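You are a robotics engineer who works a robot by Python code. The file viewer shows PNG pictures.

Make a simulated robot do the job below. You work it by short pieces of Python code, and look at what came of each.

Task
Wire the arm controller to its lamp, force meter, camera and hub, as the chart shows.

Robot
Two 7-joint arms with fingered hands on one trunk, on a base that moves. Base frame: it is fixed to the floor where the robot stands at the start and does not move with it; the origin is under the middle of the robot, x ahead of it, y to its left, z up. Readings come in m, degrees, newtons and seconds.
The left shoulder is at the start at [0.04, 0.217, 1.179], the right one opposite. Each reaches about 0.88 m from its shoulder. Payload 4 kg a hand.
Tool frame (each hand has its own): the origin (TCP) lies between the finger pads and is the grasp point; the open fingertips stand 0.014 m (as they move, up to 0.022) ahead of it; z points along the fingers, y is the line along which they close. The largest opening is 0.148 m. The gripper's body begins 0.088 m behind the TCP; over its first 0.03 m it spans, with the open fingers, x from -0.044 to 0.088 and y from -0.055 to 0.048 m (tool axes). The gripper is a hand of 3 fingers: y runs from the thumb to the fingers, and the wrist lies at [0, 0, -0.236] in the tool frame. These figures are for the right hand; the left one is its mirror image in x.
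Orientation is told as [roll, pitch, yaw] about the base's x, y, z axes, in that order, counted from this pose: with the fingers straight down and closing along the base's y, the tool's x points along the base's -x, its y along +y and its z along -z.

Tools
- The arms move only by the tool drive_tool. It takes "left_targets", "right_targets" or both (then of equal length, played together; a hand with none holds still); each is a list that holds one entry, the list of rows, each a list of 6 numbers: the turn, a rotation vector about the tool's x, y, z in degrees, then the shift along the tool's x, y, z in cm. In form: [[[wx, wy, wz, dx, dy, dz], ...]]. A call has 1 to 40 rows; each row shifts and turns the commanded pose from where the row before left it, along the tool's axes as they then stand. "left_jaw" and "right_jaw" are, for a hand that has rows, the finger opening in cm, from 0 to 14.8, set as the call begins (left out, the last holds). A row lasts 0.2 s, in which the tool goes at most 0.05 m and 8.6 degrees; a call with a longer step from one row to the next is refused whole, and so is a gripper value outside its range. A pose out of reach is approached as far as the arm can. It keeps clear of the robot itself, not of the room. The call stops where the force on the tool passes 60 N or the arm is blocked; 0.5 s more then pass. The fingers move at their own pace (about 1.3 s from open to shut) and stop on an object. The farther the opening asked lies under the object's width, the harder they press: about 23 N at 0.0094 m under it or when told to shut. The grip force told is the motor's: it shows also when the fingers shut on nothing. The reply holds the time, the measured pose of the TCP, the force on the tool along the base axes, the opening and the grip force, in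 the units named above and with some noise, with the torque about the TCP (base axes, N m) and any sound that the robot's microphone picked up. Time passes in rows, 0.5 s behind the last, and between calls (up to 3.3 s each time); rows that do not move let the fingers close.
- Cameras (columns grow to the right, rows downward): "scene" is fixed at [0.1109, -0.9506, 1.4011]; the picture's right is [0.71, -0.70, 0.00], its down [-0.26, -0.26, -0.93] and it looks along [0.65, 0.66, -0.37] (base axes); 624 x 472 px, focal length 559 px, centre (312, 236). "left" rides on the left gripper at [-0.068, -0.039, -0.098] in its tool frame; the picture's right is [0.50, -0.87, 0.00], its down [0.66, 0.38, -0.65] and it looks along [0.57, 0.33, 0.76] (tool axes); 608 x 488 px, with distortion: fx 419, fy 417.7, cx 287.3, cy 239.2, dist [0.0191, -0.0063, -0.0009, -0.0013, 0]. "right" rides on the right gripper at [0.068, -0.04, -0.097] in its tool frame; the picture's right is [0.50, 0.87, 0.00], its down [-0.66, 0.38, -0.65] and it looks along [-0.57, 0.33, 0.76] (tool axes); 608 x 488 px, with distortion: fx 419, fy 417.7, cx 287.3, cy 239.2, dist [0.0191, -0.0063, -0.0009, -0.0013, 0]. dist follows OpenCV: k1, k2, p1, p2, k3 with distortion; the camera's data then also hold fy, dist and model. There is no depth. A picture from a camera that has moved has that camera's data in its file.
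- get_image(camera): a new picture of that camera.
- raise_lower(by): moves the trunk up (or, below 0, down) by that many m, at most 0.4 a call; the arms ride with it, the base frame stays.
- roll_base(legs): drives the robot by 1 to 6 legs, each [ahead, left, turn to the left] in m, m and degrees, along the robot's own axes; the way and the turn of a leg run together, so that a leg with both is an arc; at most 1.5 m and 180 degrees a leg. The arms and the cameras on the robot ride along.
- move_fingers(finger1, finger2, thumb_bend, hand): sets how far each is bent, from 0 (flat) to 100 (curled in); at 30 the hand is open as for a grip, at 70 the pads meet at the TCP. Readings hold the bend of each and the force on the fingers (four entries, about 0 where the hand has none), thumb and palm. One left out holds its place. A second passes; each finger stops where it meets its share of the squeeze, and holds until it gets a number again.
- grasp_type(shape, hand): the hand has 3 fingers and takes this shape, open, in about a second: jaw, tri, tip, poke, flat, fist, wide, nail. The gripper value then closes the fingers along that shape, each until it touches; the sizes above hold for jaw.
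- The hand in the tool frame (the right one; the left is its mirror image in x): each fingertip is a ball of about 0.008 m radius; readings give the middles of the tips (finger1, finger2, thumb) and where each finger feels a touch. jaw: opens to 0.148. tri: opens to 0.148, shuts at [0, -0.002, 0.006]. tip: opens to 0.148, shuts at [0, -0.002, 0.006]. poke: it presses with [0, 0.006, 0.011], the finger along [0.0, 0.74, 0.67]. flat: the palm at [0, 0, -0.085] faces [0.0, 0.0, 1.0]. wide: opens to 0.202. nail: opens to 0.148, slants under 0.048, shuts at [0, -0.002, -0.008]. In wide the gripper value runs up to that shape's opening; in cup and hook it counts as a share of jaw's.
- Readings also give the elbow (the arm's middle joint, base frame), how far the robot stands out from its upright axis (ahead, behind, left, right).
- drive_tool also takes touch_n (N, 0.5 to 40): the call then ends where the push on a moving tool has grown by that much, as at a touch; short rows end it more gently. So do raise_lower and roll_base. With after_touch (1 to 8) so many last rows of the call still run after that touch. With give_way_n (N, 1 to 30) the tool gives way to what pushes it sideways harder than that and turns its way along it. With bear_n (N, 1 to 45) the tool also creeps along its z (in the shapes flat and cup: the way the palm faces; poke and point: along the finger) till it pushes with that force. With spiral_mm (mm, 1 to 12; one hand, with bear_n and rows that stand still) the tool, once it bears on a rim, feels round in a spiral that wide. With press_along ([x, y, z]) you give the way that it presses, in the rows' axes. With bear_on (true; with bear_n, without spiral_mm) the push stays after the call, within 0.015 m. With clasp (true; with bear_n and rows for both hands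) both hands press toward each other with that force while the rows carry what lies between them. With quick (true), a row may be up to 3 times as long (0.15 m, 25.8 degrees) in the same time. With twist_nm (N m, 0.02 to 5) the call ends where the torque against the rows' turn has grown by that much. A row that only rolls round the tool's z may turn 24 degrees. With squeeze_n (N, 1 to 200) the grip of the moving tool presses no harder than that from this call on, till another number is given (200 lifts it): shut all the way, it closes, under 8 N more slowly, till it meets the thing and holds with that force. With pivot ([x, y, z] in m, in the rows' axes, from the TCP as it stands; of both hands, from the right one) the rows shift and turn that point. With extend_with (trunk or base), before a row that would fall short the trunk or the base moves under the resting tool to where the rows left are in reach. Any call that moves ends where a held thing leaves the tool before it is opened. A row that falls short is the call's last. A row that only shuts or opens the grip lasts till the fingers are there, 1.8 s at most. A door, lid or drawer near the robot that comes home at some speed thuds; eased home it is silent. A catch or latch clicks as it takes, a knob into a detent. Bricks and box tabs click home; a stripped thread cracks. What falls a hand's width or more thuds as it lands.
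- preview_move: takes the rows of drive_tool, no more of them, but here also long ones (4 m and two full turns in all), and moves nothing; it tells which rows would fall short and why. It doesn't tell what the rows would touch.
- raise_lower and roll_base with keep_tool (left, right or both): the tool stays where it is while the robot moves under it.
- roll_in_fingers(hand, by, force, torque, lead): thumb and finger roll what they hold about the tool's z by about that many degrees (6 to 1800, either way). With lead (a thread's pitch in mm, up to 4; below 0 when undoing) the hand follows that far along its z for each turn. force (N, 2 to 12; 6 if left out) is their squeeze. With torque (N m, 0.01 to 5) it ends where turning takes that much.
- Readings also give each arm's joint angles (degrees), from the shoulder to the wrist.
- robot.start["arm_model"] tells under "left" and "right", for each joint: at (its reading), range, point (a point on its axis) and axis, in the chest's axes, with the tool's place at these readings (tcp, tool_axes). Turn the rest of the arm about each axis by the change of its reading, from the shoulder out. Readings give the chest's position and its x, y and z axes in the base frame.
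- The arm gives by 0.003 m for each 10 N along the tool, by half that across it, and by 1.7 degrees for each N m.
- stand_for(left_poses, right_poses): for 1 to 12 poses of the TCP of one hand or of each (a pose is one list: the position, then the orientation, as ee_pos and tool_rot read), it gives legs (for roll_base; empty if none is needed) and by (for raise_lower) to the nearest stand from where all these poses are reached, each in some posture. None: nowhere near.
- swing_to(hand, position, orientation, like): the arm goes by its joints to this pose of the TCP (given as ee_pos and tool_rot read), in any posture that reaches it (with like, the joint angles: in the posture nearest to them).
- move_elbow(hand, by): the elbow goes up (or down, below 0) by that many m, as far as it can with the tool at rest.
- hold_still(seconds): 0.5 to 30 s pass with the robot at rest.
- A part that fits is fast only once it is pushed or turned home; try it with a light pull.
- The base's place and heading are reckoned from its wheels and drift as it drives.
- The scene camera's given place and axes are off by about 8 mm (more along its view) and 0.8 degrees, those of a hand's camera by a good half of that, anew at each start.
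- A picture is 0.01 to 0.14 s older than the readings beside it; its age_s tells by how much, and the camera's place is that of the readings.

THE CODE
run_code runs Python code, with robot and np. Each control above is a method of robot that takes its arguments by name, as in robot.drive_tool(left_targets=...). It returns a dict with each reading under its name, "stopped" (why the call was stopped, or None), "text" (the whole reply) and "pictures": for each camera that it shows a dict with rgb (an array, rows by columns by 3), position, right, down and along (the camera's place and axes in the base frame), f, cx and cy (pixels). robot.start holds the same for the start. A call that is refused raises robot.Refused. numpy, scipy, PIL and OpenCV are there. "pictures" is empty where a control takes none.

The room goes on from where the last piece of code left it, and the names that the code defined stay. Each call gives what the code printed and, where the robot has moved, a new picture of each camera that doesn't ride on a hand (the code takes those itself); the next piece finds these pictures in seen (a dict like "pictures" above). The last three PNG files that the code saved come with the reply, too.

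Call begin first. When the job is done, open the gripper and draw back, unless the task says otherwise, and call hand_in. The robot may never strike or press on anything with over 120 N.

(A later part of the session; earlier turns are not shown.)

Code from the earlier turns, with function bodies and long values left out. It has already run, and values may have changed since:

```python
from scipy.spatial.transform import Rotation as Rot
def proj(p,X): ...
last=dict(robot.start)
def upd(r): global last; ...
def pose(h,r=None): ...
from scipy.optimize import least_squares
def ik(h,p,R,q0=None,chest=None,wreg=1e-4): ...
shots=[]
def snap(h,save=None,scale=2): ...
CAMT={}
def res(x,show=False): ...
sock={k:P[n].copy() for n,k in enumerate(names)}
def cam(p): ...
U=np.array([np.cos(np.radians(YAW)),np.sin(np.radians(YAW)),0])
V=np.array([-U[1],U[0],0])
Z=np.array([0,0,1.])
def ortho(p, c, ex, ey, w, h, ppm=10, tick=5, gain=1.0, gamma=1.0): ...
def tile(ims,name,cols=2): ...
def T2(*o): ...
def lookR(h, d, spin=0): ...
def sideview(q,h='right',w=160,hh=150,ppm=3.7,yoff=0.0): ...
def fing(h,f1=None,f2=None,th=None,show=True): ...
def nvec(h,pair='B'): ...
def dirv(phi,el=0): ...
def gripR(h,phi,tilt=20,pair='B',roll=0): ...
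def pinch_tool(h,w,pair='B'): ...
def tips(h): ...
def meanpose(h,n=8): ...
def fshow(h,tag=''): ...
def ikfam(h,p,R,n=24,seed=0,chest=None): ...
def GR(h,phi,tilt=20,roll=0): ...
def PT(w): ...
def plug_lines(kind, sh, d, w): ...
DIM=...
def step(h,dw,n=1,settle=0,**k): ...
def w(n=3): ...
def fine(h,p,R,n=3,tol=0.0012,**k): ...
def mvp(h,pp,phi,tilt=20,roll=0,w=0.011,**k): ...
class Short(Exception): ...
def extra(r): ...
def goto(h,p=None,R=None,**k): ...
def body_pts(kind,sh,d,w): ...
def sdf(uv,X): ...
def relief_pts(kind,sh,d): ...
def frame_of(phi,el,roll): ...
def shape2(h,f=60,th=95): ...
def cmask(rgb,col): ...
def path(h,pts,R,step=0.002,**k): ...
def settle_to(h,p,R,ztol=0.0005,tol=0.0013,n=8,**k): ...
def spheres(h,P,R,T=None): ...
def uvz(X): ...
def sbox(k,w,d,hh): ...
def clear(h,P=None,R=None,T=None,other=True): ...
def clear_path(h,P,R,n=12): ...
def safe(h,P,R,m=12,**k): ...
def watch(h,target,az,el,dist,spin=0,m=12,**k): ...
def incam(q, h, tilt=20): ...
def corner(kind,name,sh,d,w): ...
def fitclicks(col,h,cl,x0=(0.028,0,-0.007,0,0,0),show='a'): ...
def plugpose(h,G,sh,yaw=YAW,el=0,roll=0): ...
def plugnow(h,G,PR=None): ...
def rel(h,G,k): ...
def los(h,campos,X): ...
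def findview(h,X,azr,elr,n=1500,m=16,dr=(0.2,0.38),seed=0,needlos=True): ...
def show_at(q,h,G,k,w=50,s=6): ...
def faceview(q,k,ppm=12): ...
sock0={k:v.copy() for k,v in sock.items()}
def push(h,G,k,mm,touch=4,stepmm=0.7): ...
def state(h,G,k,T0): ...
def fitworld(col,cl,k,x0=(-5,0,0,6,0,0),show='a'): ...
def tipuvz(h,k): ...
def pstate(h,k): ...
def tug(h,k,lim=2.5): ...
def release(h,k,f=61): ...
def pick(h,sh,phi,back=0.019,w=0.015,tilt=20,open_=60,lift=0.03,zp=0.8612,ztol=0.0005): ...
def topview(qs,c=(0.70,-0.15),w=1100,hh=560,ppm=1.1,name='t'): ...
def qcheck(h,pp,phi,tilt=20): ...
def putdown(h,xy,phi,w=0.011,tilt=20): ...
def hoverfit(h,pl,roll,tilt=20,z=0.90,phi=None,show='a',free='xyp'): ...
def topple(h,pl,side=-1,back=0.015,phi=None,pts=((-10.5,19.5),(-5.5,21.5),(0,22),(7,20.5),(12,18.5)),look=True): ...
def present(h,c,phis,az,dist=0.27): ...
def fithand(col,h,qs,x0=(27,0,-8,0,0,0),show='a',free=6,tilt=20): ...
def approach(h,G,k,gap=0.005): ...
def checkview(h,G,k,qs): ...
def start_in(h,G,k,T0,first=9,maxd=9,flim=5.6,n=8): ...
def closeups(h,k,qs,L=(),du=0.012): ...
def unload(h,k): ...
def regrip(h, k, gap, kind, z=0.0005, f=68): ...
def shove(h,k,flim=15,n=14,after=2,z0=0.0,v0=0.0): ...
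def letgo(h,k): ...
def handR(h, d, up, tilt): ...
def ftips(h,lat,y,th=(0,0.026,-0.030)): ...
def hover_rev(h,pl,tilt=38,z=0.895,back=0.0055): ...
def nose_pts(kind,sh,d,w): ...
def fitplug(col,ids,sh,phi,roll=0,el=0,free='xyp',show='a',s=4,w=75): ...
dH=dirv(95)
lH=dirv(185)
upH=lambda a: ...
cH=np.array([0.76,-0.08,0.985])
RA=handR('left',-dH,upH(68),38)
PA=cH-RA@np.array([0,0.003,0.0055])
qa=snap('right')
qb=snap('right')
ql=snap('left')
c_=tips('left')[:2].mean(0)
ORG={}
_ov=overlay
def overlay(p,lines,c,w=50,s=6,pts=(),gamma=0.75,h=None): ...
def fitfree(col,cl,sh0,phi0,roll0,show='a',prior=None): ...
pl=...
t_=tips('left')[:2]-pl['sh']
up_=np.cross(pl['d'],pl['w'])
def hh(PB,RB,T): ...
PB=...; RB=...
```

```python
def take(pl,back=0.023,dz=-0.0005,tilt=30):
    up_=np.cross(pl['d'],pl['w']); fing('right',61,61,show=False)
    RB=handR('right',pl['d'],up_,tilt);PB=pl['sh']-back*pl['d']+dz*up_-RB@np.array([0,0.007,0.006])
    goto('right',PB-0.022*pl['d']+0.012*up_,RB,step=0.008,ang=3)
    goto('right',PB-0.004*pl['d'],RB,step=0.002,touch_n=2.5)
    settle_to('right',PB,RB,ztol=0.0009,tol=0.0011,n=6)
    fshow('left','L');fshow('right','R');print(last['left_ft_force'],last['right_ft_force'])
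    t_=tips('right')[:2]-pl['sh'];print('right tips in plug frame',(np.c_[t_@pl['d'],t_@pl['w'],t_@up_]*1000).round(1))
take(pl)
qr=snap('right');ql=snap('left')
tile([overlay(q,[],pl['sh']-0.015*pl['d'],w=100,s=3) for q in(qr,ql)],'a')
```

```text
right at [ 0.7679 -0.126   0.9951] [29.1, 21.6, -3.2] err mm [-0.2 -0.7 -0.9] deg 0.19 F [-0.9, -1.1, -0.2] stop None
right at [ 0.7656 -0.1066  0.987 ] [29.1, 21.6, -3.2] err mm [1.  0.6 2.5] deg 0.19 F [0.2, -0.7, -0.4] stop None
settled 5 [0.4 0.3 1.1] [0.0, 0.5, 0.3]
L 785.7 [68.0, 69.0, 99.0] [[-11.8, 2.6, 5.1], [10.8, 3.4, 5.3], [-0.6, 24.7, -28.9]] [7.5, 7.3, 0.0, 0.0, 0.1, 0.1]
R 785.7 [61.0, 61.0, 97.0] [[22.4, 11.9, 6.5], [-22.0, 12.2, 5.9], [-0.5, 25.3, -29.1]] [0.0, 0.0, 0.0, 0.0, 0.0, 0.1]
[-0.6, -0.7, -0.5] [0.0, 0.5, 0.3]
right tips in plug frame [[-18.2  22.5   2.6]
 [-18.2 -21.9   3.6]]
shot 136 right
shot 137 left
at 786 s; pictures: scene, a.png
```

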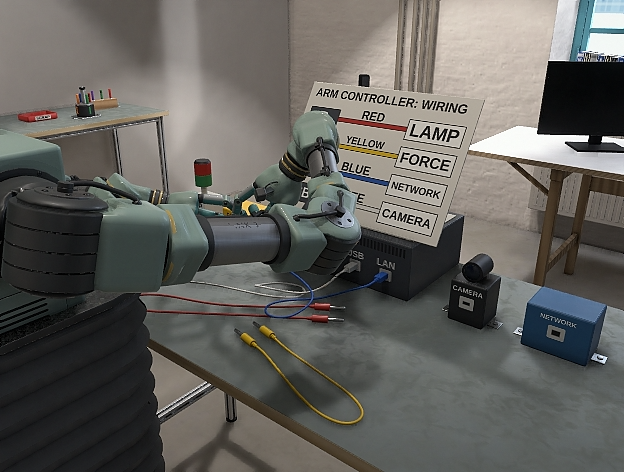

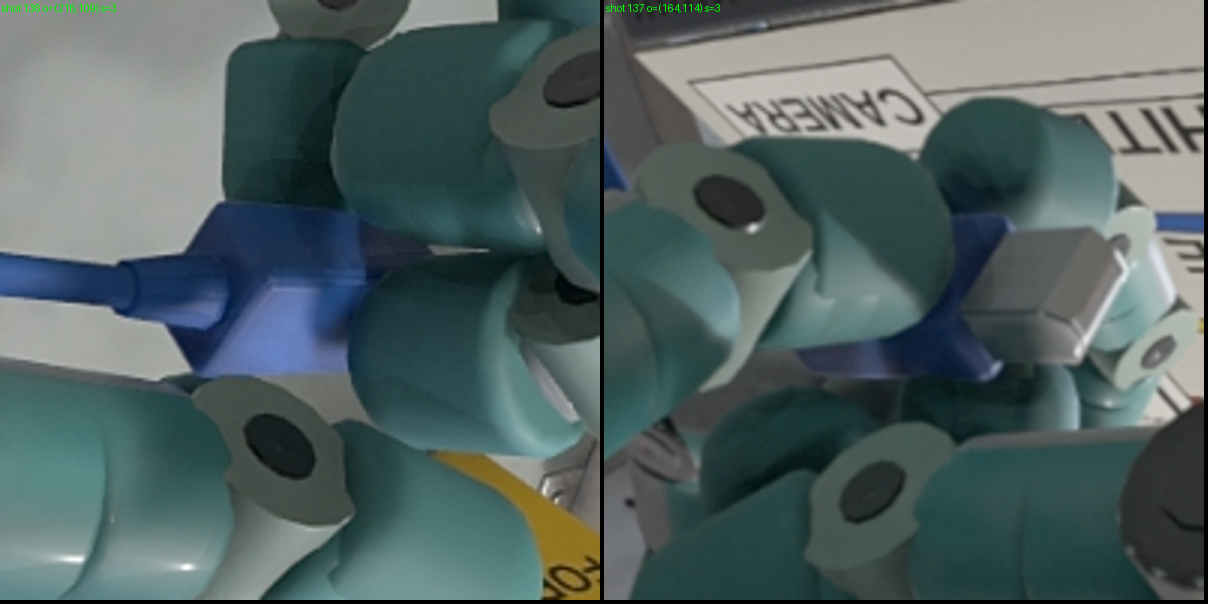

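```python
r=fing('right',68,68); print(r.get('right_touch')); fshow('left','L')
up_=np.cross(pl['d'],pl['w']);t_=tips('right')[:2]-pl['sh'];print('right tips in plug frame',(np.c_[t_@pl['d'],t_@pl['w'],t_@up_]*1000).round(1))
T=np.array(r['right_fingertips'])
assert min(r['right_finger forces'][:2])>2.5 and 0.024<T[0,0]-T[1,0]<0.031
fing('left',65,65); fshow('right','R')
fing('right',74,74)
P,R=pose('left')
goto('left',P+0.008*pl['d'],R,step=0.002,quiet=True); fing('left',62,62)
goto('left',P+0.04*pl['d']+0.005*pl['w'],R,step=0.005); fshow('right','R')
qr=snap('right');ql=snap('left')
tile([overlay(q,[],pl['sh']-0.015*pl['d'],w=100,s=3) for q in(qr,ql)],'a')
```

```text
right bend [66.0, 66.0, 96.0] tips [[13.2, 6.3, 8.3], [-12.9, 6.0, 7.3], [-0.7, 25.9, -29.8]] ff [9.4, 9.3, 0.0, 0.1, 0.0, 0.0] grip 9.5 F [1.2, 1.4, 1.5] 
[[0.0082, 0.0066, 0.0085], [-0.0077, 0.0061, 0.0086], None]
L 787.0 [68.0, 69.0, 97.0] [[-11.8, 2.6, 5.1], [11.4, 4.4, 4.8], [-0.6, 24.7, -28.9]] [8.6, 7.0, 0.0, 0.0, 0.1, 0.0]
right tips in plug frame [[-21.9  13.1  -1. ]
 [-22.7 -13.   -0.1]]
left bend [65.0, 65.0, 96.0] tips [[-16.3, 8.4, 6.3], [15.2, 8.1, 6.5], [-0.5, 25.9, -28.5]] ff [0.2, 0.0, 0.0, 0.0, 0.0, 0.1] grip 0.0 F [0.6, 1.0, -0.1] 
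R 789.1 [66.0, 66.0, 97.0] [[13.2, 6.3, 8.3], [-12.9, 6.0, 7.3], [0.0, 25.1, -29.3]] [9.2, 9.3, 0.1, 0.0, 0.0, 0.0]
right bend [66.0, 67.0, 96.0] tips [[14.5, 3.5, 7.3], [-13.6, 3.4, 7.3], [0.2, 26.1, -29.8]] ff [8.7, 8.4, 0.1, 0.0, 0.1, 0.0] grip 8.9 F [0.2, -0.9, 1.0] 
left bend [62.0, 62.0, 95.0] tips [[-19.7, 12.3, 6.3], [20.4, 10.9, 5.6], [-0.5, 25.9, -28.5]] ff [0.0, 0.0, 0.0, 0.0, 0.1, 0.0] grip 0.0 F [-0.4, -0.3, -0.9] 
left at [ 0.7553 -0.0357  0.986 ] [38.3, 68.2, -174.2] err mm [-0.7 -0.4 -0. ] deg 0.1 F [0.0, -0.5, 0.4] stop None
R 795.1 [66.0, 67.0, 96.0] [[14.5, 3.5, 7.3], [-13.6, 3.4, 7.3], [0.1, 26.3, -29.8]] [8.4, 8.5, 0.0, 0.1, 0.1, 0.0]
shot 138 right
shot 139 left
at 795 s; pictures: scene, a.png
```

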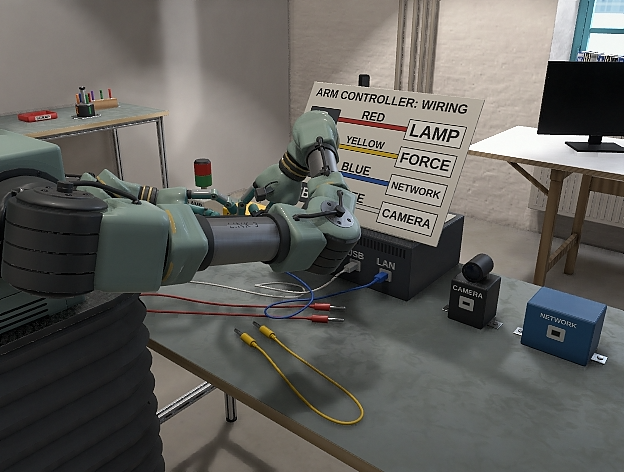

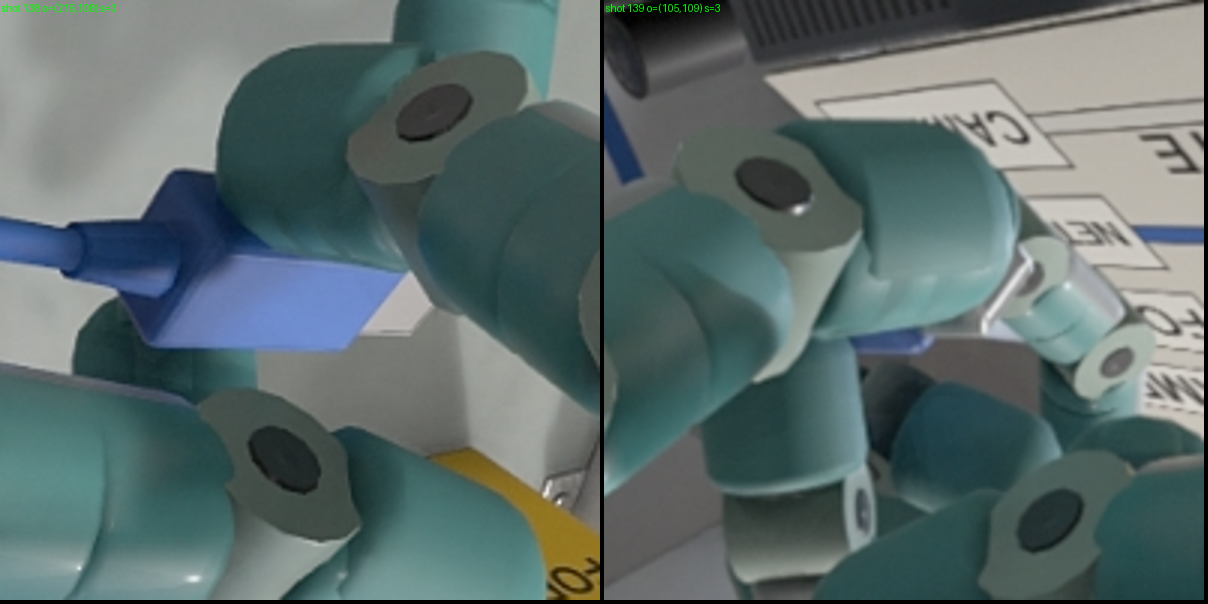

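```python
P,R=pose('left'); safe('left',P+[-0.02,0.08,0.03],R,m=5)
safe('left',[0.70,0.10,1.05],GR('left',-110,10),ang=5)
upd(robot.grasp_type(shape='jaw',hand='left'))
def present(h,c,phis,az,dist=0.28,tilt=20):
    o='left' if h=='right' else 'right'
    R=GR(h,phis[0],tilt); safe(h,np.array(c)-R@PT(0.011),R,step=0.012,ang=4)
    watch(o,np.array(c)+0.012*dirv(phis[1]),az,-25,dist)
    qs=[]
    for phi in phis:
        R=GR(h,phi,tilt); safe(h,np.array(c)-R@PT(0.011),R,step=0.012,settle=1,quiet=True); q=snap(o); q['other']=pose(h); qs.append(q)
    qs.append(snap(h)); fshow(h)
    ctr=np.array([0.018,0,-0.006])
    tile([overlay(incam(q,h,tilt),[],ctr,*((100,3) if q['hand']==h else (50,6))) for q in qs],'a')
    return qs
qs=present('right',[0.76,-0.25,0.98],(82,45,6),-100,0.28,tilt=30)
```

```text
left at [0.7376 0.0437 1.0165] [38.5, 68.1, -174.2] err mm [ 2.3 -0.6  0.5] deg 0.22 F [0.0, -0.1, 0.1] stop None
left at [0.6985 0.0997 1.0467] [10.0, -0.1, 159.8] err mm [-1.5 -0.3 -3.3] deg 0.22 F [-0.2, -0.7, 0.3] stop None
right at [ 0.7576 -0.2593  0.9807] [30.1, 0.3, -7.8] err mm [-1.   0.4 -0.6] deg 0.37 F [-0.3, 0.0, -0.1] stop None
left at [ 0.7922 -0.104   1.0445] [12.8, 20.6, 112.6] err mm [-1.8 -1.3  2.1] deg 0.15 F [0.7, 0.7, -0.2] stop None
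shot 140 left
shot 141 left
shot 142 left
shot 143 right
 814.4 [66.0, 67.0, 97.0] [[14.5, 3.5, 7.3], [-13.6, 3.4, 7.3], [0.6, 25.2, -29.4]] [8.5, 8.3, 0.0, 0.1, 0.0, 0.0]
at 815 s; pictures: scene, a.png
```

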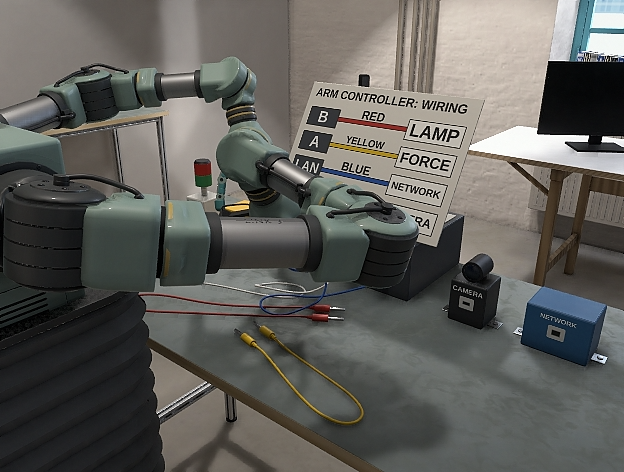

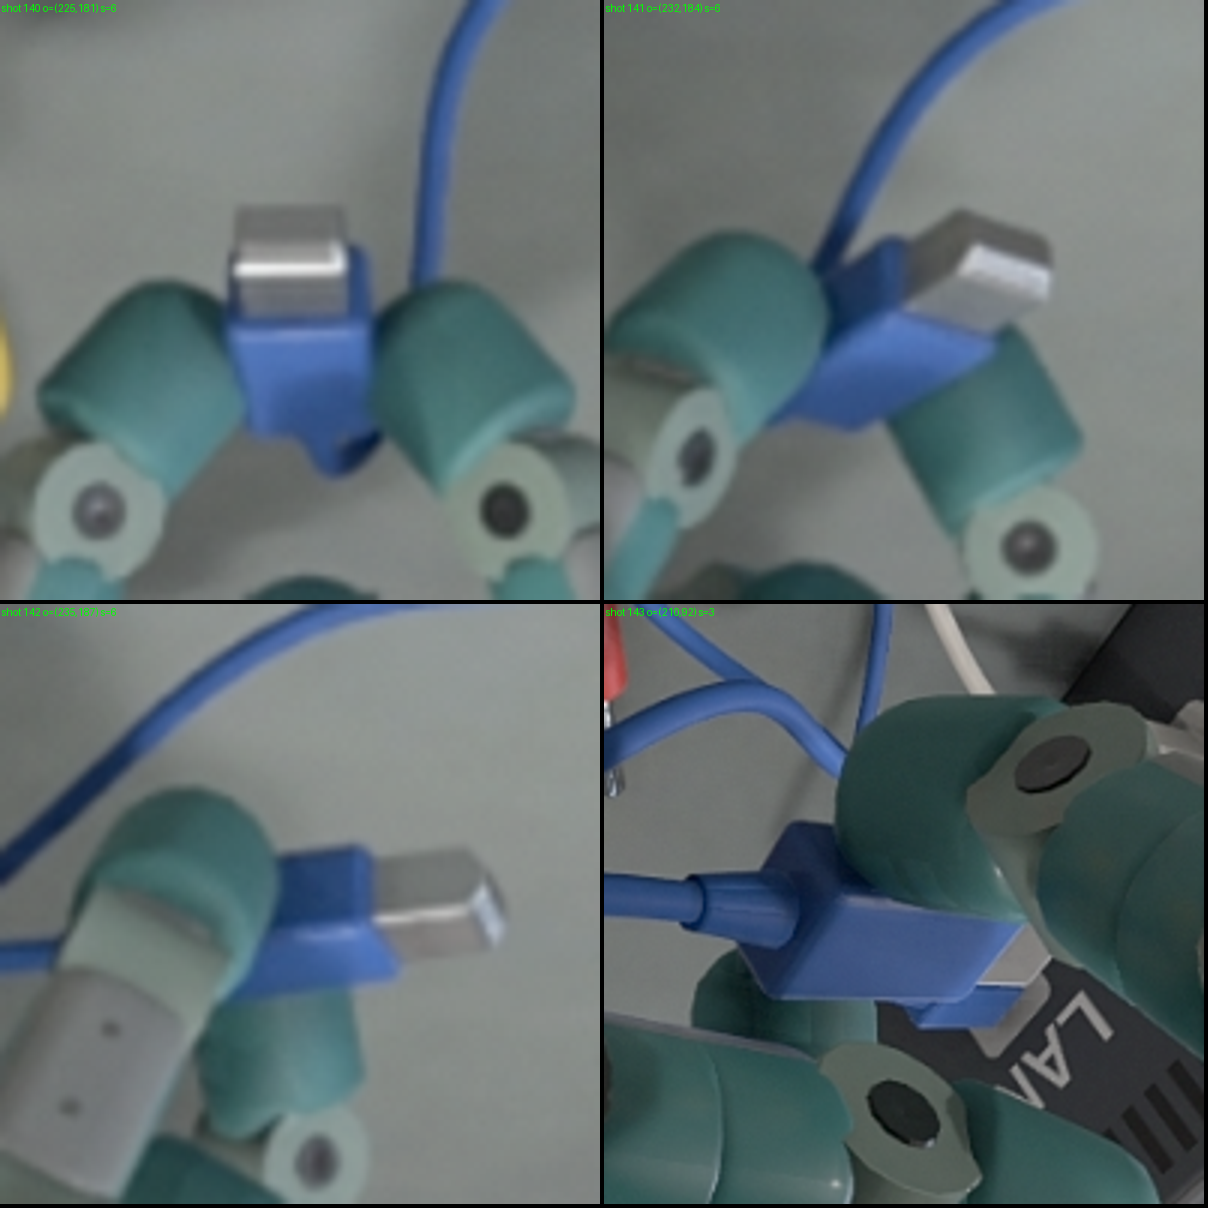

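```python
def fitin(col,h,cl,tilt=20,show='b',x0=(27,0,-6,0,0,0)):
    kind=col if col in DIM else 'ban'; og={i:ORG[i] for i in cl}; cs={i:incam(shots[i],h,tilt) for i in cl}
    def f(x):
        d,w=frame_of(*x[3:6]);r=[]
        for n,(i,pts) in enumerate(cl.items()):
            o,s=og[i]
            for nm,(u,v) in pts.items(): r+=list((proj(cs[i],corner(kind,nm,x[:3]/1000,d,w))+x[6+2*n:8+2*n]-(np.array([u,v])/s-.5+o))/(0.7 if shots[i]['hand']!=h else 1.4))
        return np.r_[r,x[6:]/1.3,x[5]/30]
    o=least_squares(f,np.r_[x0,np.zeros(2*len(cl))]);x=o.x;sd=np.sqrt(np.diag(np.linalg.inv(o.jac.T@o.jac)))
    d,w=frame_of(*x[3:6]);print('in hand',x[:6].round(1),'+-',sd[:6].round(1),'offs',x[6:].round(1),'rms',np.sqrt(np.mean(o.fun**2)).round(2))
    if show: tile([_ov(cs[i],plug_lines(kind,x[:3]/1000,d,w),x[:3]/1000-0.008*d,300//og[i][1],og[i][1]) for i in cl],show)
    return dict(sh=x[:3]/1000,d=d,w=w,kind=kind,col=col,x=x[:6],tilt=tilt)
G=fitin('blue','right',{140:dict(frb=(367,245),flb=(229,247),frt=(370,327),flt=(229,329),rrt=(368,432),rlt=(247,434)),
141:dict(flb=(291,236),flt=(286,314),frt=(397,353),rrt=(250,432)),
142:dict(flb=(366,239),flt=(366,320),frt=(401,375)),
143:dict(rlb=(192,216),rlt=(230,291),rrt=(168,393),rrb=(133,338),frt=(362,399))},tilt=30)
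T0=np.array(last['right_fingertips'])[:2]
sock['NET']=sock0['NET']+0.0015*U-0.0007*V-0.001*Z
mvp('right',[0.76,-0.42,1.06],-10,tilt=30,step=0.012)
mvp('right',[0.78,-0.62,1.0],-20,tilt=30,step=0.012)
mvp('right',[0.83,-0.69,0.94],0,tilt=30,step=0.012); fshow('right')
approach('right',G,'NET')
qr=snap('right')
checkview('right',G,'NET',[qr])
```

```text
in hand [27.8 -0.  -3.2  0.5  0.3 -1.4] +- [0.5 0.5 0.5 0.5 0.7 0.9] offs [-0.5 -0.4 -1.4 -0.  -0.3 -0.8  0.4  0.7] rms 0.86
right at [ 0.7502 -0.4191  1.0629] [29.8, -0.2, -100.4] err mm [-0.2 -0.8  1.6] deg 0.49 F [-0.3, -0.3, -0.1] stop None
right at [ 0.7708 -0.6153  1.0013] [30.0, -0.2, -109.9] err mm [-0.   1.4  0. ] deg 0.22 F [0.5, -0.4, -0.7] stop None
right at [ 0.8218 -0.6906  0.9425] [30.2, -0.2, -90.2] err mm [ 1.6 -0.6  1.2] deg 0.35 F [0.2, 0.1, -0.8] stop None
 825.5 [66.0, 67.0, 97.0] [[14.5, 3.5, 7.3], [-13.6, 3.4, 7.3], [-0.3, 24.7, -29.9]] [8.4, 8.4, 0.0, 0.1, 0.0, 0.0]
right at [ 0.8716 -0.6704  0.9331] [29.4, 1.5, -84.4] err mm [-0.2  0.5 -1.2] deg 0.31 F [0.4, 0.5, 0.0] stop None
right at [ 0.9022 -0.6671  0.8993] [30.0, 1.5, -84.3] err mm [ 0.6  0.7 -0. ] deg 0.39 F [-0.2, -0.2, -0.6] stop None
settled 1 [-0.2 -0.2  0.6] [-0.6, 0.7, 0.1]
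rel [-5.2 -0.   0.4] [65.8, 59.5, -58.8, 58.1, 98.7, -73.6, 15.5]
shot 144 right
right slope right,up per depth [ 0.51 -0.61]
at 831 s; pictures: scene, b.png, a.png
```

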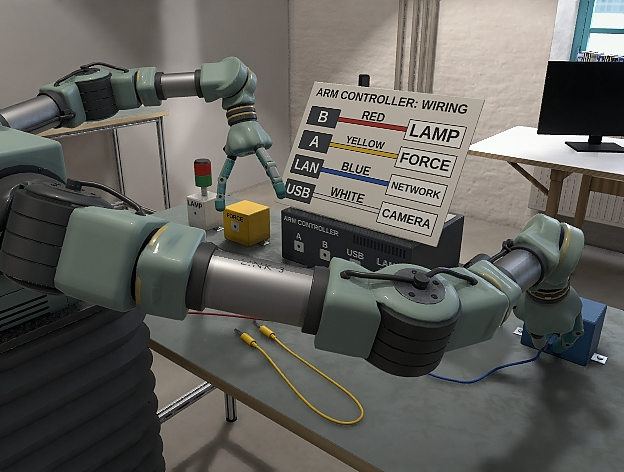

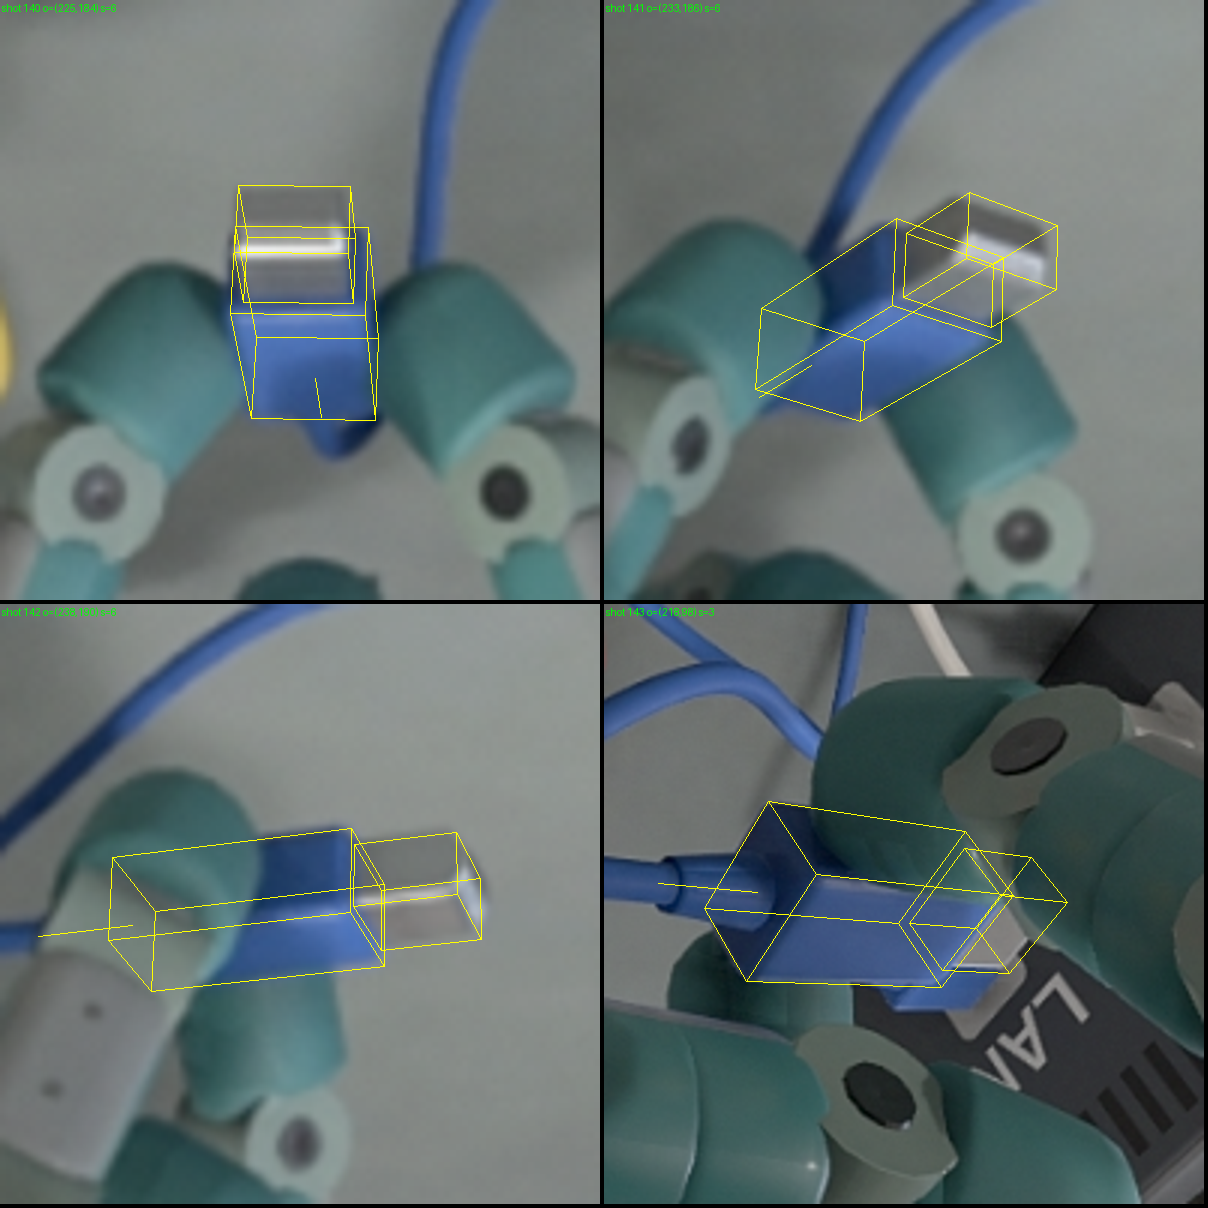

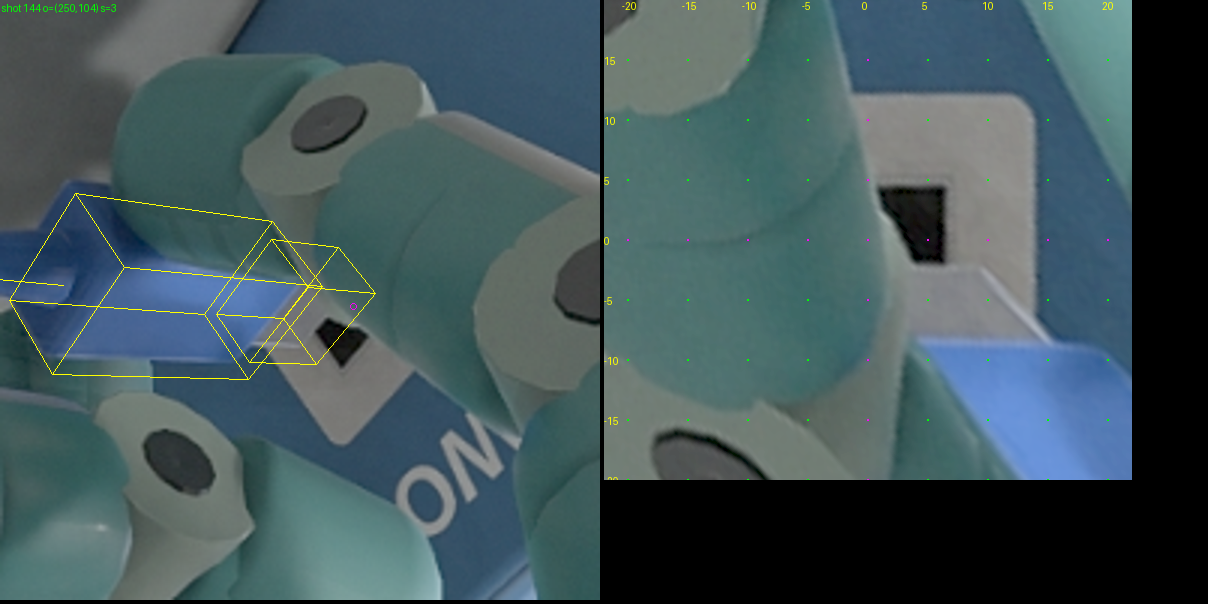

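```python
for h in('right','left'):
    ts=np.array([q['tcp'][1].T@(q['position']-q['tcp'][0]) for q in shots if q.get('hand')==h])
    Cs=Rot.from_matrix([q['tcp'][1].T@np.array([q['right'],q['down'],q['along']]).T for q in shots if q.get('hand')==h])
    print(h,np.median(ts,0),ts.std(0),np.degrees((Cs.mean().inv()*Cs).as_rotvec().std(0)),ts[-1])
    CAMT[h]=(np.median(ts,0),Cs.mean().as_matrix())
def picpose(q):
    t,C=CAMT[q['hand']]; M=np.array([q['right'],q['down'],q['along']]).T@C.T;U_,_,Vt=np.linalg.svd(M);R=U_@Vt
    return q['position']-R@t,R
for i in range(3):
    a_=pose('right')[0]; q=snap('right'); upd(robot.hold_still(seconds=0.5)); print((picpose(q)[0]-a_)*1000,(pose('right')[0]-a_)*1000,rel('right',G,'NET'))
qr=snap('right');checkview('right',G,'NET',[qr])
```

```text
right [ 0.0686 -0.0396 -0.0975] [0.0013 0.0009 0.0009] [0.0721 0.0803 0.0844] [ 0.0681 -0.0401 -0.0965]
left [-0.0684 -0.039  -0.0974] [0.0008 0.0009 0.0008] [0.0985 0.0887 0.0728] [-0.0678 -0.0386 -0.0979]
shot 145 right
[ 0.2272 -0.465  -1.0785] [-0.8 -0.1 -0.1] [-6.  -0.   0.3]
shot 146 right
[ 0.4027 -0.8596 -0.2156] [ 0.   0.2 -0.2] [-6.   0.2  0.1]
shot 147 right
[ 0.3935 -0.8534 -0.2331] [0.  0.1 0. ] [-6.   0.3  0.1]
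shot 148 right
right slope right,up per depth [ 0.51 -0.61]
at 832 s; pictures: scene, a.png
```

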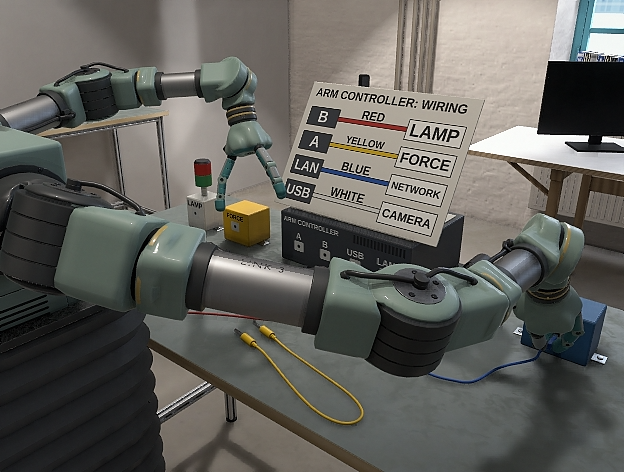

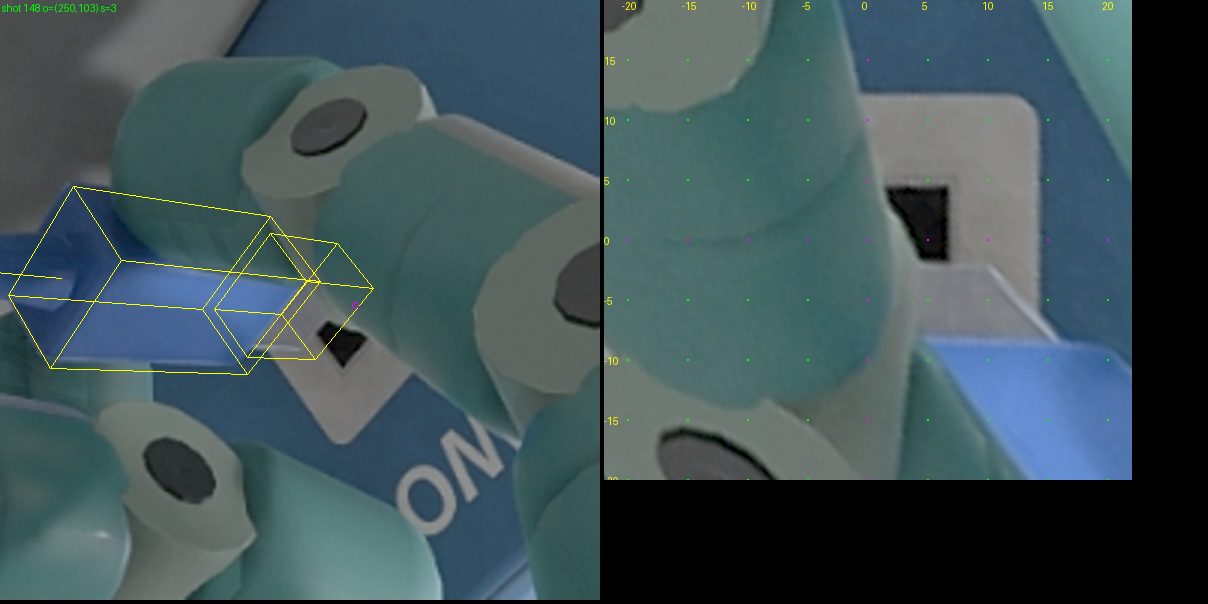

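```python
step('right',Z*0.0008)
push('right',G,'NET',10,touch=2.5)
state('right',G,'NET',T0)
qr=snap('right')
tile([overlay(qr,[],sock['NET']-U*0.012,100,3,gamma=0.55),ortho(qr,sock['NET'],-V,Z,34,34,17,tick=2,gamma=0.55,gain=1.5)],'a')
```

```text
push [4.3 0.6 1.1] F uvz [-1.6  0.7  0.1] []
 835.9 [66.0, 67.0, 95.0] [[14.5, 3.5, 7.3], [-13.6, 3.4, 7.3], [-0.1, 26.0, -29.8]] [8.4, 8.6, 0.0, 0.0, 0.0, 0.1]
[[0.0085, 0.003, 0.0075], [-0.0072, 0.0033, 0.0067], None]
tip [2.9 1.4 0.7] defl [-1.6  0.6 -0.5] F [-1.8  0.1 -0.1] ff [8.4, 8.5, 0.1] []
shot 149 right
at 836 s; pictures: scene, a.png
```

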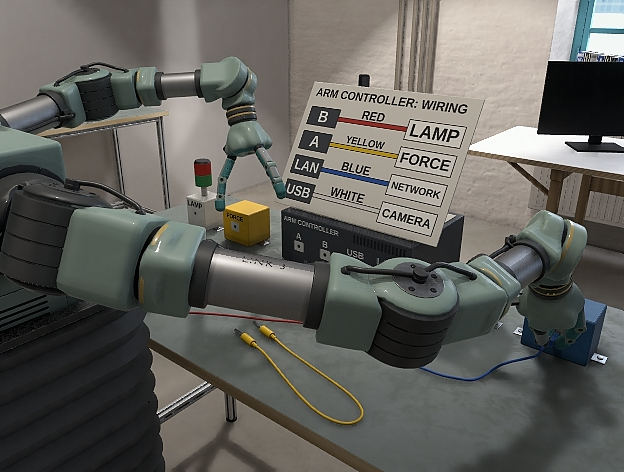

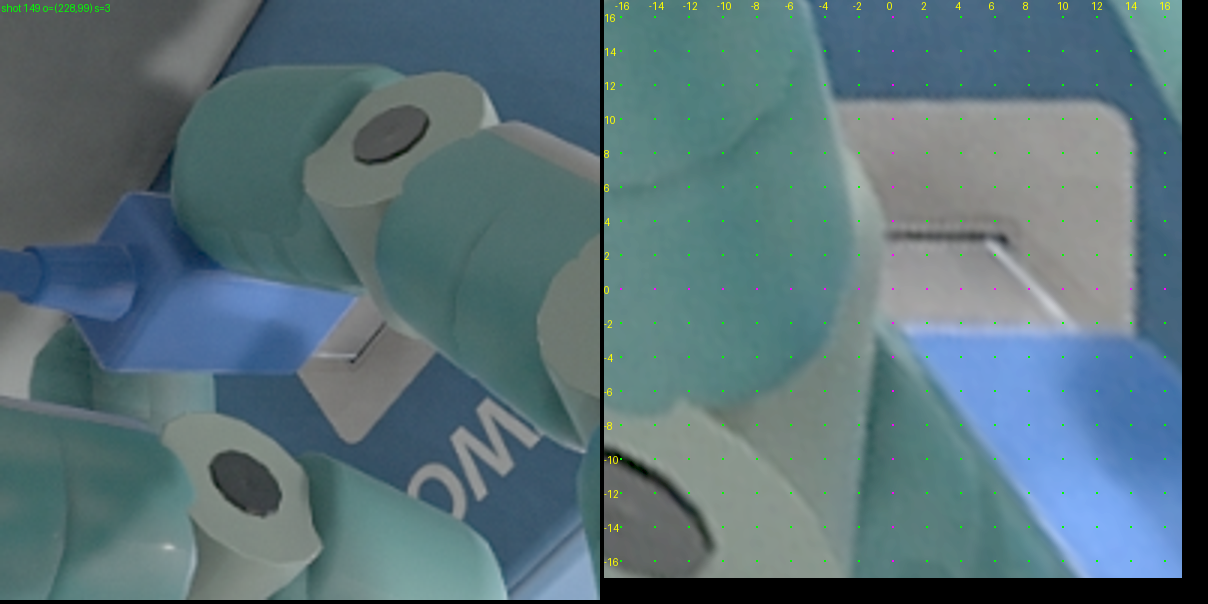

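```python
def go_on(h,G,k,T0,maxd,flim,n=10):
    for i in range(n):
        t,F=state(h,G,k,T0)
        if F[0]<-flim or t[0]>maxd or 'heard' in last['text']: break
        r=step(h,U*0.0018+V*np.clip(F[1]*0.3,-1,1)/1000+Z*np.clip((F[2]-0.15*-F[0])*0.3,-1,1)/1000,n=3,touch_n=5)
        if extra(r): print(extra(r))
        if 'heard' in r['text']: state(h,G,k,T0); return True
    return False
print(go_on('right',G,'NET',T0,14,7.6))
qr=snap('right')
tile([overlay(qr,[],sock['NET']-U*0.012,100,3,gamma=0.55),ortho(qr,sock['NET'],-V,Z,34,34,17,tick=2,gamma=0.55,gain=1.5)],'a')
```

```text
tip [3.  1.6 0.7] defl [-1.6  0.6 -0.5] F [-2.2 -0.2  0.1] ff [8.3, 8.4, 0.0] []
tip [ 3.2 -0.4  2.2] defl [-1.6  0.6 -0.5] F [-2.6  0.   0.2] ff [8.5, 8.7, 0.0] []
tip [4.8 0.3 1.9] defl [-2.3  0.  -0.4] F [-3.9  0.1 -0.2] ff [8.6, 8.8, 0.1] []
tip [7.5 0.1 0.9] defl [-2.7  0.1 -1. ] F [-3.5 -0.4  0.4] ff [8.7, 8.9, 0.1] []
tip [ 7.8 -0.3  1. ] defl [-2.7  0.1 -1. ] F [-4.1 -0.2  0.4] ff [8.7, 8.7, 0.1] []
tip [ 8.6 -0.   1.2] defl [-3.6 -0.2 -0.5] F [-5.9  0.1  0.2] ff [9.0, 9.0, 0.1] []
tip [ 9.1 -0.7  0.7] defl [-4.3  0.2 -1. ] F [-7.5 -0.2  0.4] ff [9.3, 9.3, 0.0] []
tip [ 9.6 -1.6  0.3] defl [-5.3  0.2 -1. ] F [-7.9  0.1  0.3] ff [9.5, 9.4, 0.0] []
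False
shot 150 right
at 847 s; pictures: scene, a.png
```

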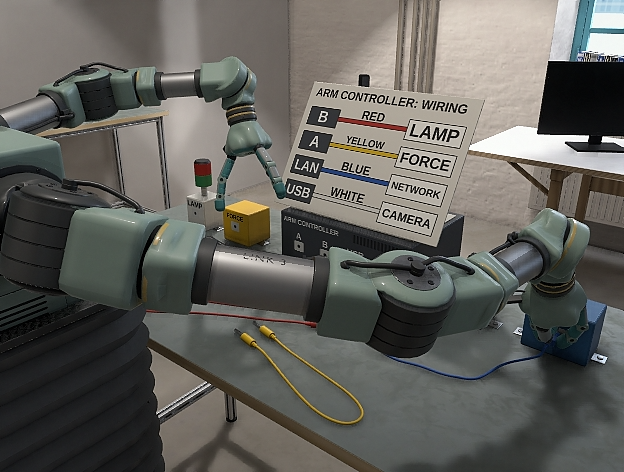

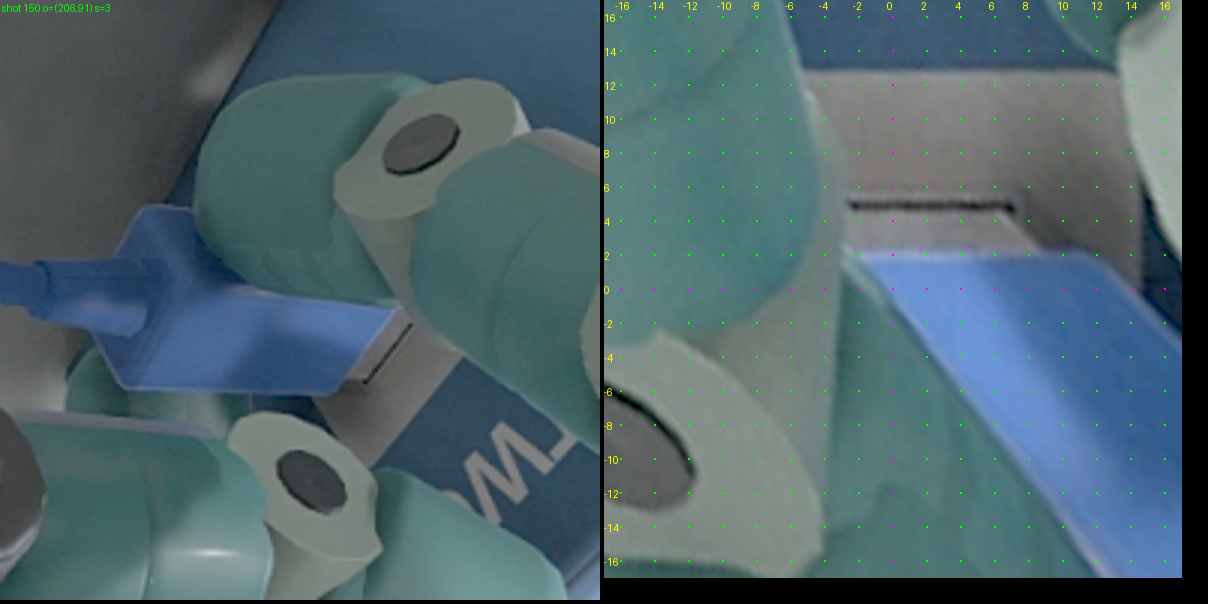

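```python
unload('right','NET')
regrip('right','NET',0.0065,'blue',z=0.001)
qr=snap('right'); im0=overlay(qr,plug_lines('blue',sock['NET']-0.0065*U,U,V),sock['NET']-U*0.022,100,3,gamma=0.55)
fing('right',69,69); F=pstate('right','NET')
assert min(last['right_finger forces'][:2])>1
print(shove('right','NET',flim=17,z0=0.3))
qr=snap('right')
tile([im0,overlay(qr,[],sock['NET']-U*0.022,100,3,gamma=0.55)],'a')
```

```text
tips uvz [-24.7   1.8  -1.2] F [-6.2 -0.1  0.6] ff [9.3, 9.7, 0.0] bend [68.0, 68.0, 100.0] [[14.1, -1.8, 5.1], [-13.0, -1.5, 6.1]] thumb None []
tips uvz [-24.1  -0.7   0.5] F [-2.8 -0.   0.3] ff [9.4, 9.3, 0.0] bend [68.0, 68.0, 99.0] [[13.9, -0.2, 6.1], [-13.0, -0.4, 5.7]] thumb None []
tips uvz [-24.5   0.9  -0.6] F [-0.9  0.1 -0.5] ff [9.2, 9.1, 0.0] bend [67.0, 68.0, 97.0] [[14.2, 0.4, 7.3], [-13.2, 0.6, 5.8]] thumb None []
right bend [62.0, 62.0, 97.0] tips [[20.0, 10.4, 5.8], [-19.7, 10.5, 5.8], [-0.2, 25.8, -30.2]] ff [0.0, 0.1, 0.1, 0.0, 0.1, 0.1] grip 0.1 F [0.1, -0.1, -0.8] 
settled 2 [0.3 1.  0.5] [0.2, 0.1, -0.3]
shot 151 right
right bend [69.0, 68.0, 99.0] tips [[8.8, 4.9, 6.7], [-9.2, 4.8, 7.1], [0.1, 26.0, -33.3]] ff [2.0, 2.0, 0.1, 0.0, 0.0, 0.1] grip 2.6 F [2.7, 0.7, 0.4] 
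tips uvz [-47.    0.2   1.5] F [2.1 0.4 0.1] ff [2.2, 2.2, 0.0] bend [69.0, 68.0, 98.0] [[8.8, 4.9, 6.7], [-9.2, 4.8, 7.1]] thumb None []
tips uvz [-47.4   2.3  -0.3] F [-1.2 -0.1  0.2] ff [2.5, 2.8, 0.0] bend [69.0, 69.0, 99.0] [[8.7, 3.8, 5.8], [-8.7, 3.4, 6.0]] thumb None []
tips uvz [-46.4  -0.3  -0.7] F [-3.2 -0.   0.2] ff [2.9, 2.9, 0.0] bend [70.0, 69.0, 98.0] [[8.2, 1.4, 6.3], [-9.1, 2.1, 6.3]] thumb None []
tips uvz [-46.1  -0.9  -1.3] F [-4.5 -0.2  0.2] ff [3.3, 3.2, 0.1] bend [70.0, 70.0, 99.0] [[8.2, 0.5, 6.9], [-9.6, 1.0, 6.1]] thumb None []
tips uvz [-45.   -2.5  -1.3] F [-5.5 -0.3  0. ] ff [3.3, 3.2, 0.0] bend [70.0, 70.0, 99.0] [[8.2, 0.5, 6.9], [-9.6, 1.0, 6.1]] thumb None []
['heard: snap', "stopped in row 3 (right hand): the force on the tool changed by as much as was asked; the commanded pose now lies on the row's line, as far along as the tool got"]
tips uvz [-37.9  -1.4   1.6] F [-7.7  0.2  0. ] ff [5.8, 3.9, 0.1] bend [67.0, 66.0, 96.0] [[8.9, 9.3, 7.1], [-9.4, 11.0, 5.9]] thumb None []
tips uvz [-36.7  -1.3   1.4] F [-9.6  0.2 -0.1] ff [6.6, 5.2, 0.0] bend [67.0, 66.0, 96.0] [[8.9, 9.3, 7.1], [-9.4, 11.0, 5.9]] thumb None []
tips uvz [-36.5  -1.6   1.4] F [-12.2   0.3   1.1] ff [7.5, 6.5, 0.0] bend [67.0, 67.0, 97.0] [[8.9, 9.9, 6.8], [-9.6, 9.1, 6.5]] thumb None []
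4
shot 152 right
at 870 s; pictures: scene, a.png
```

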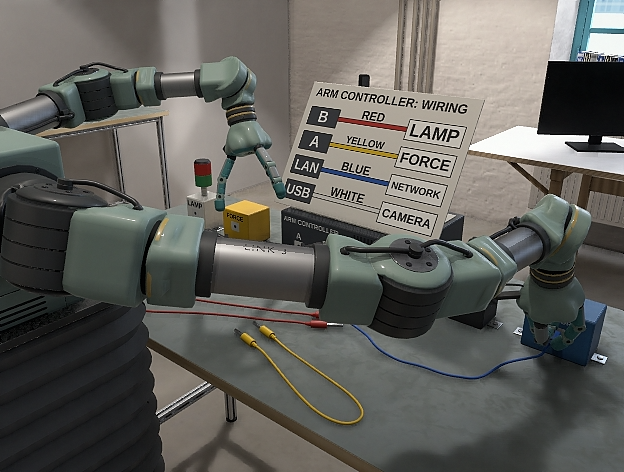

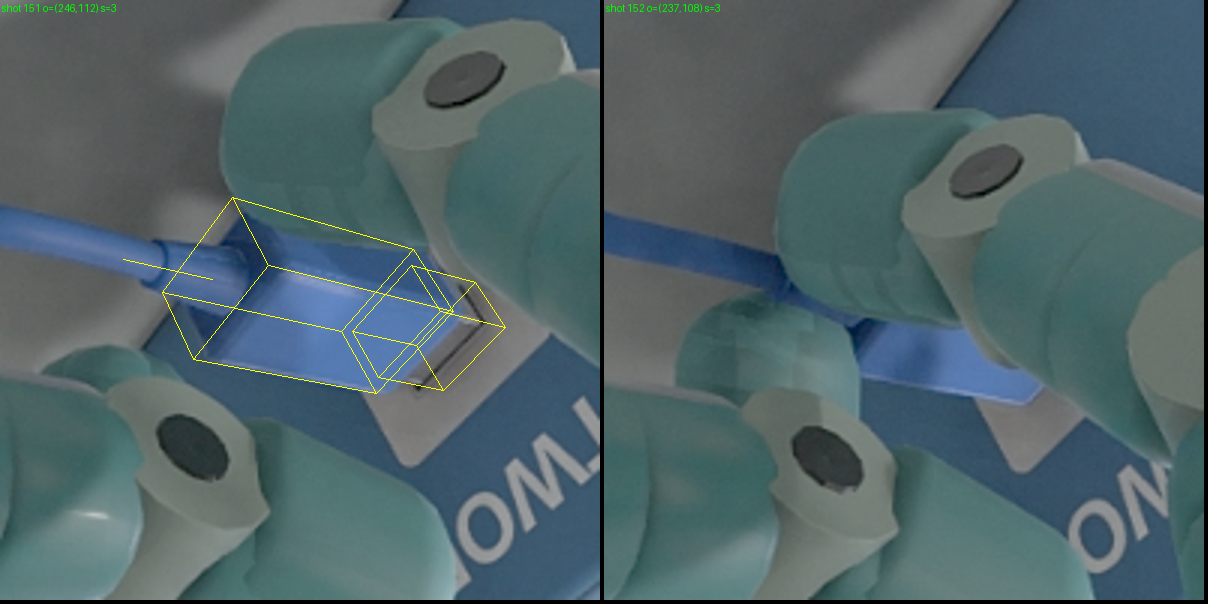

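```python
letgo('right','NET')
safe('right',[0.76,-0.60,1.02],GR('right',20,10))
upd(robot.grasp_type(shape='jaw',hand='right'))
safe('left',[0.68,0.18,1.08],[0,0,135],settle=1)
safe('right',[0.70,-0.52,1.10],[-5,5,20],settle=1)
qr=snap('right','r');ql=snap('left')
topview([qr,ql],c=(0.72,-0.22),w=1050,hh=500,ppm=1.15)
```

```text
tips uvz [-35.9  -0.6   0.9] F [-5.9 -0.9  0.1] ff [4.3, 3.6, 0.1] bend [66.0, 66.0, 96.0] [[8.9, 11.6, 7.0], [-9.5, 11.9, 6.7]] thumb None []
right bend [61.0, 61.0, 97.0] tips [[22.3, 11.6, 6.0], [-21.2, 11.8, 5.4], [-0.1, 25.7, -28.7]] ff [0.0, 0.1, 0.0, 0.0, 0.0, 0.0] grip 0.0 F [0.9, -0.2, 0.2] 
right at [ 0.869  -0.6709  0.9601] [19.9, -0.1, -83.9] err mm [0.8 0.3 1.3] deg 0.0 F [0.1, 0.5, 0.6] stop None
right at [ 0.7589 -0.5987  1.0189] [10.3, -0.1, -69.9] err mm [-1.1  1.3 -1.1] deg 0.33 F [-0.3, -0.1, 0.7] stop None
left at [0.679  0.1795 1.0788] [0.1, 0.2, 135.2] err mm [-1.  -0.5 -1.2] deg 0.3 F [-0.1, 0.4, 0.7] stop None
right at [ 0.7002 -0.5203  1.1019] [-4.7, 5.1, 20.1] err mm [ 0.2 -0.3  1.9] deg 0.32 F [-1.3, -0.2, 0.1] stop None
shot 153 right
shot 154 left
centre (0.72, -0.22) right=-y, up=+x
at 889 s; pictures: scene, r.png, t.png
```

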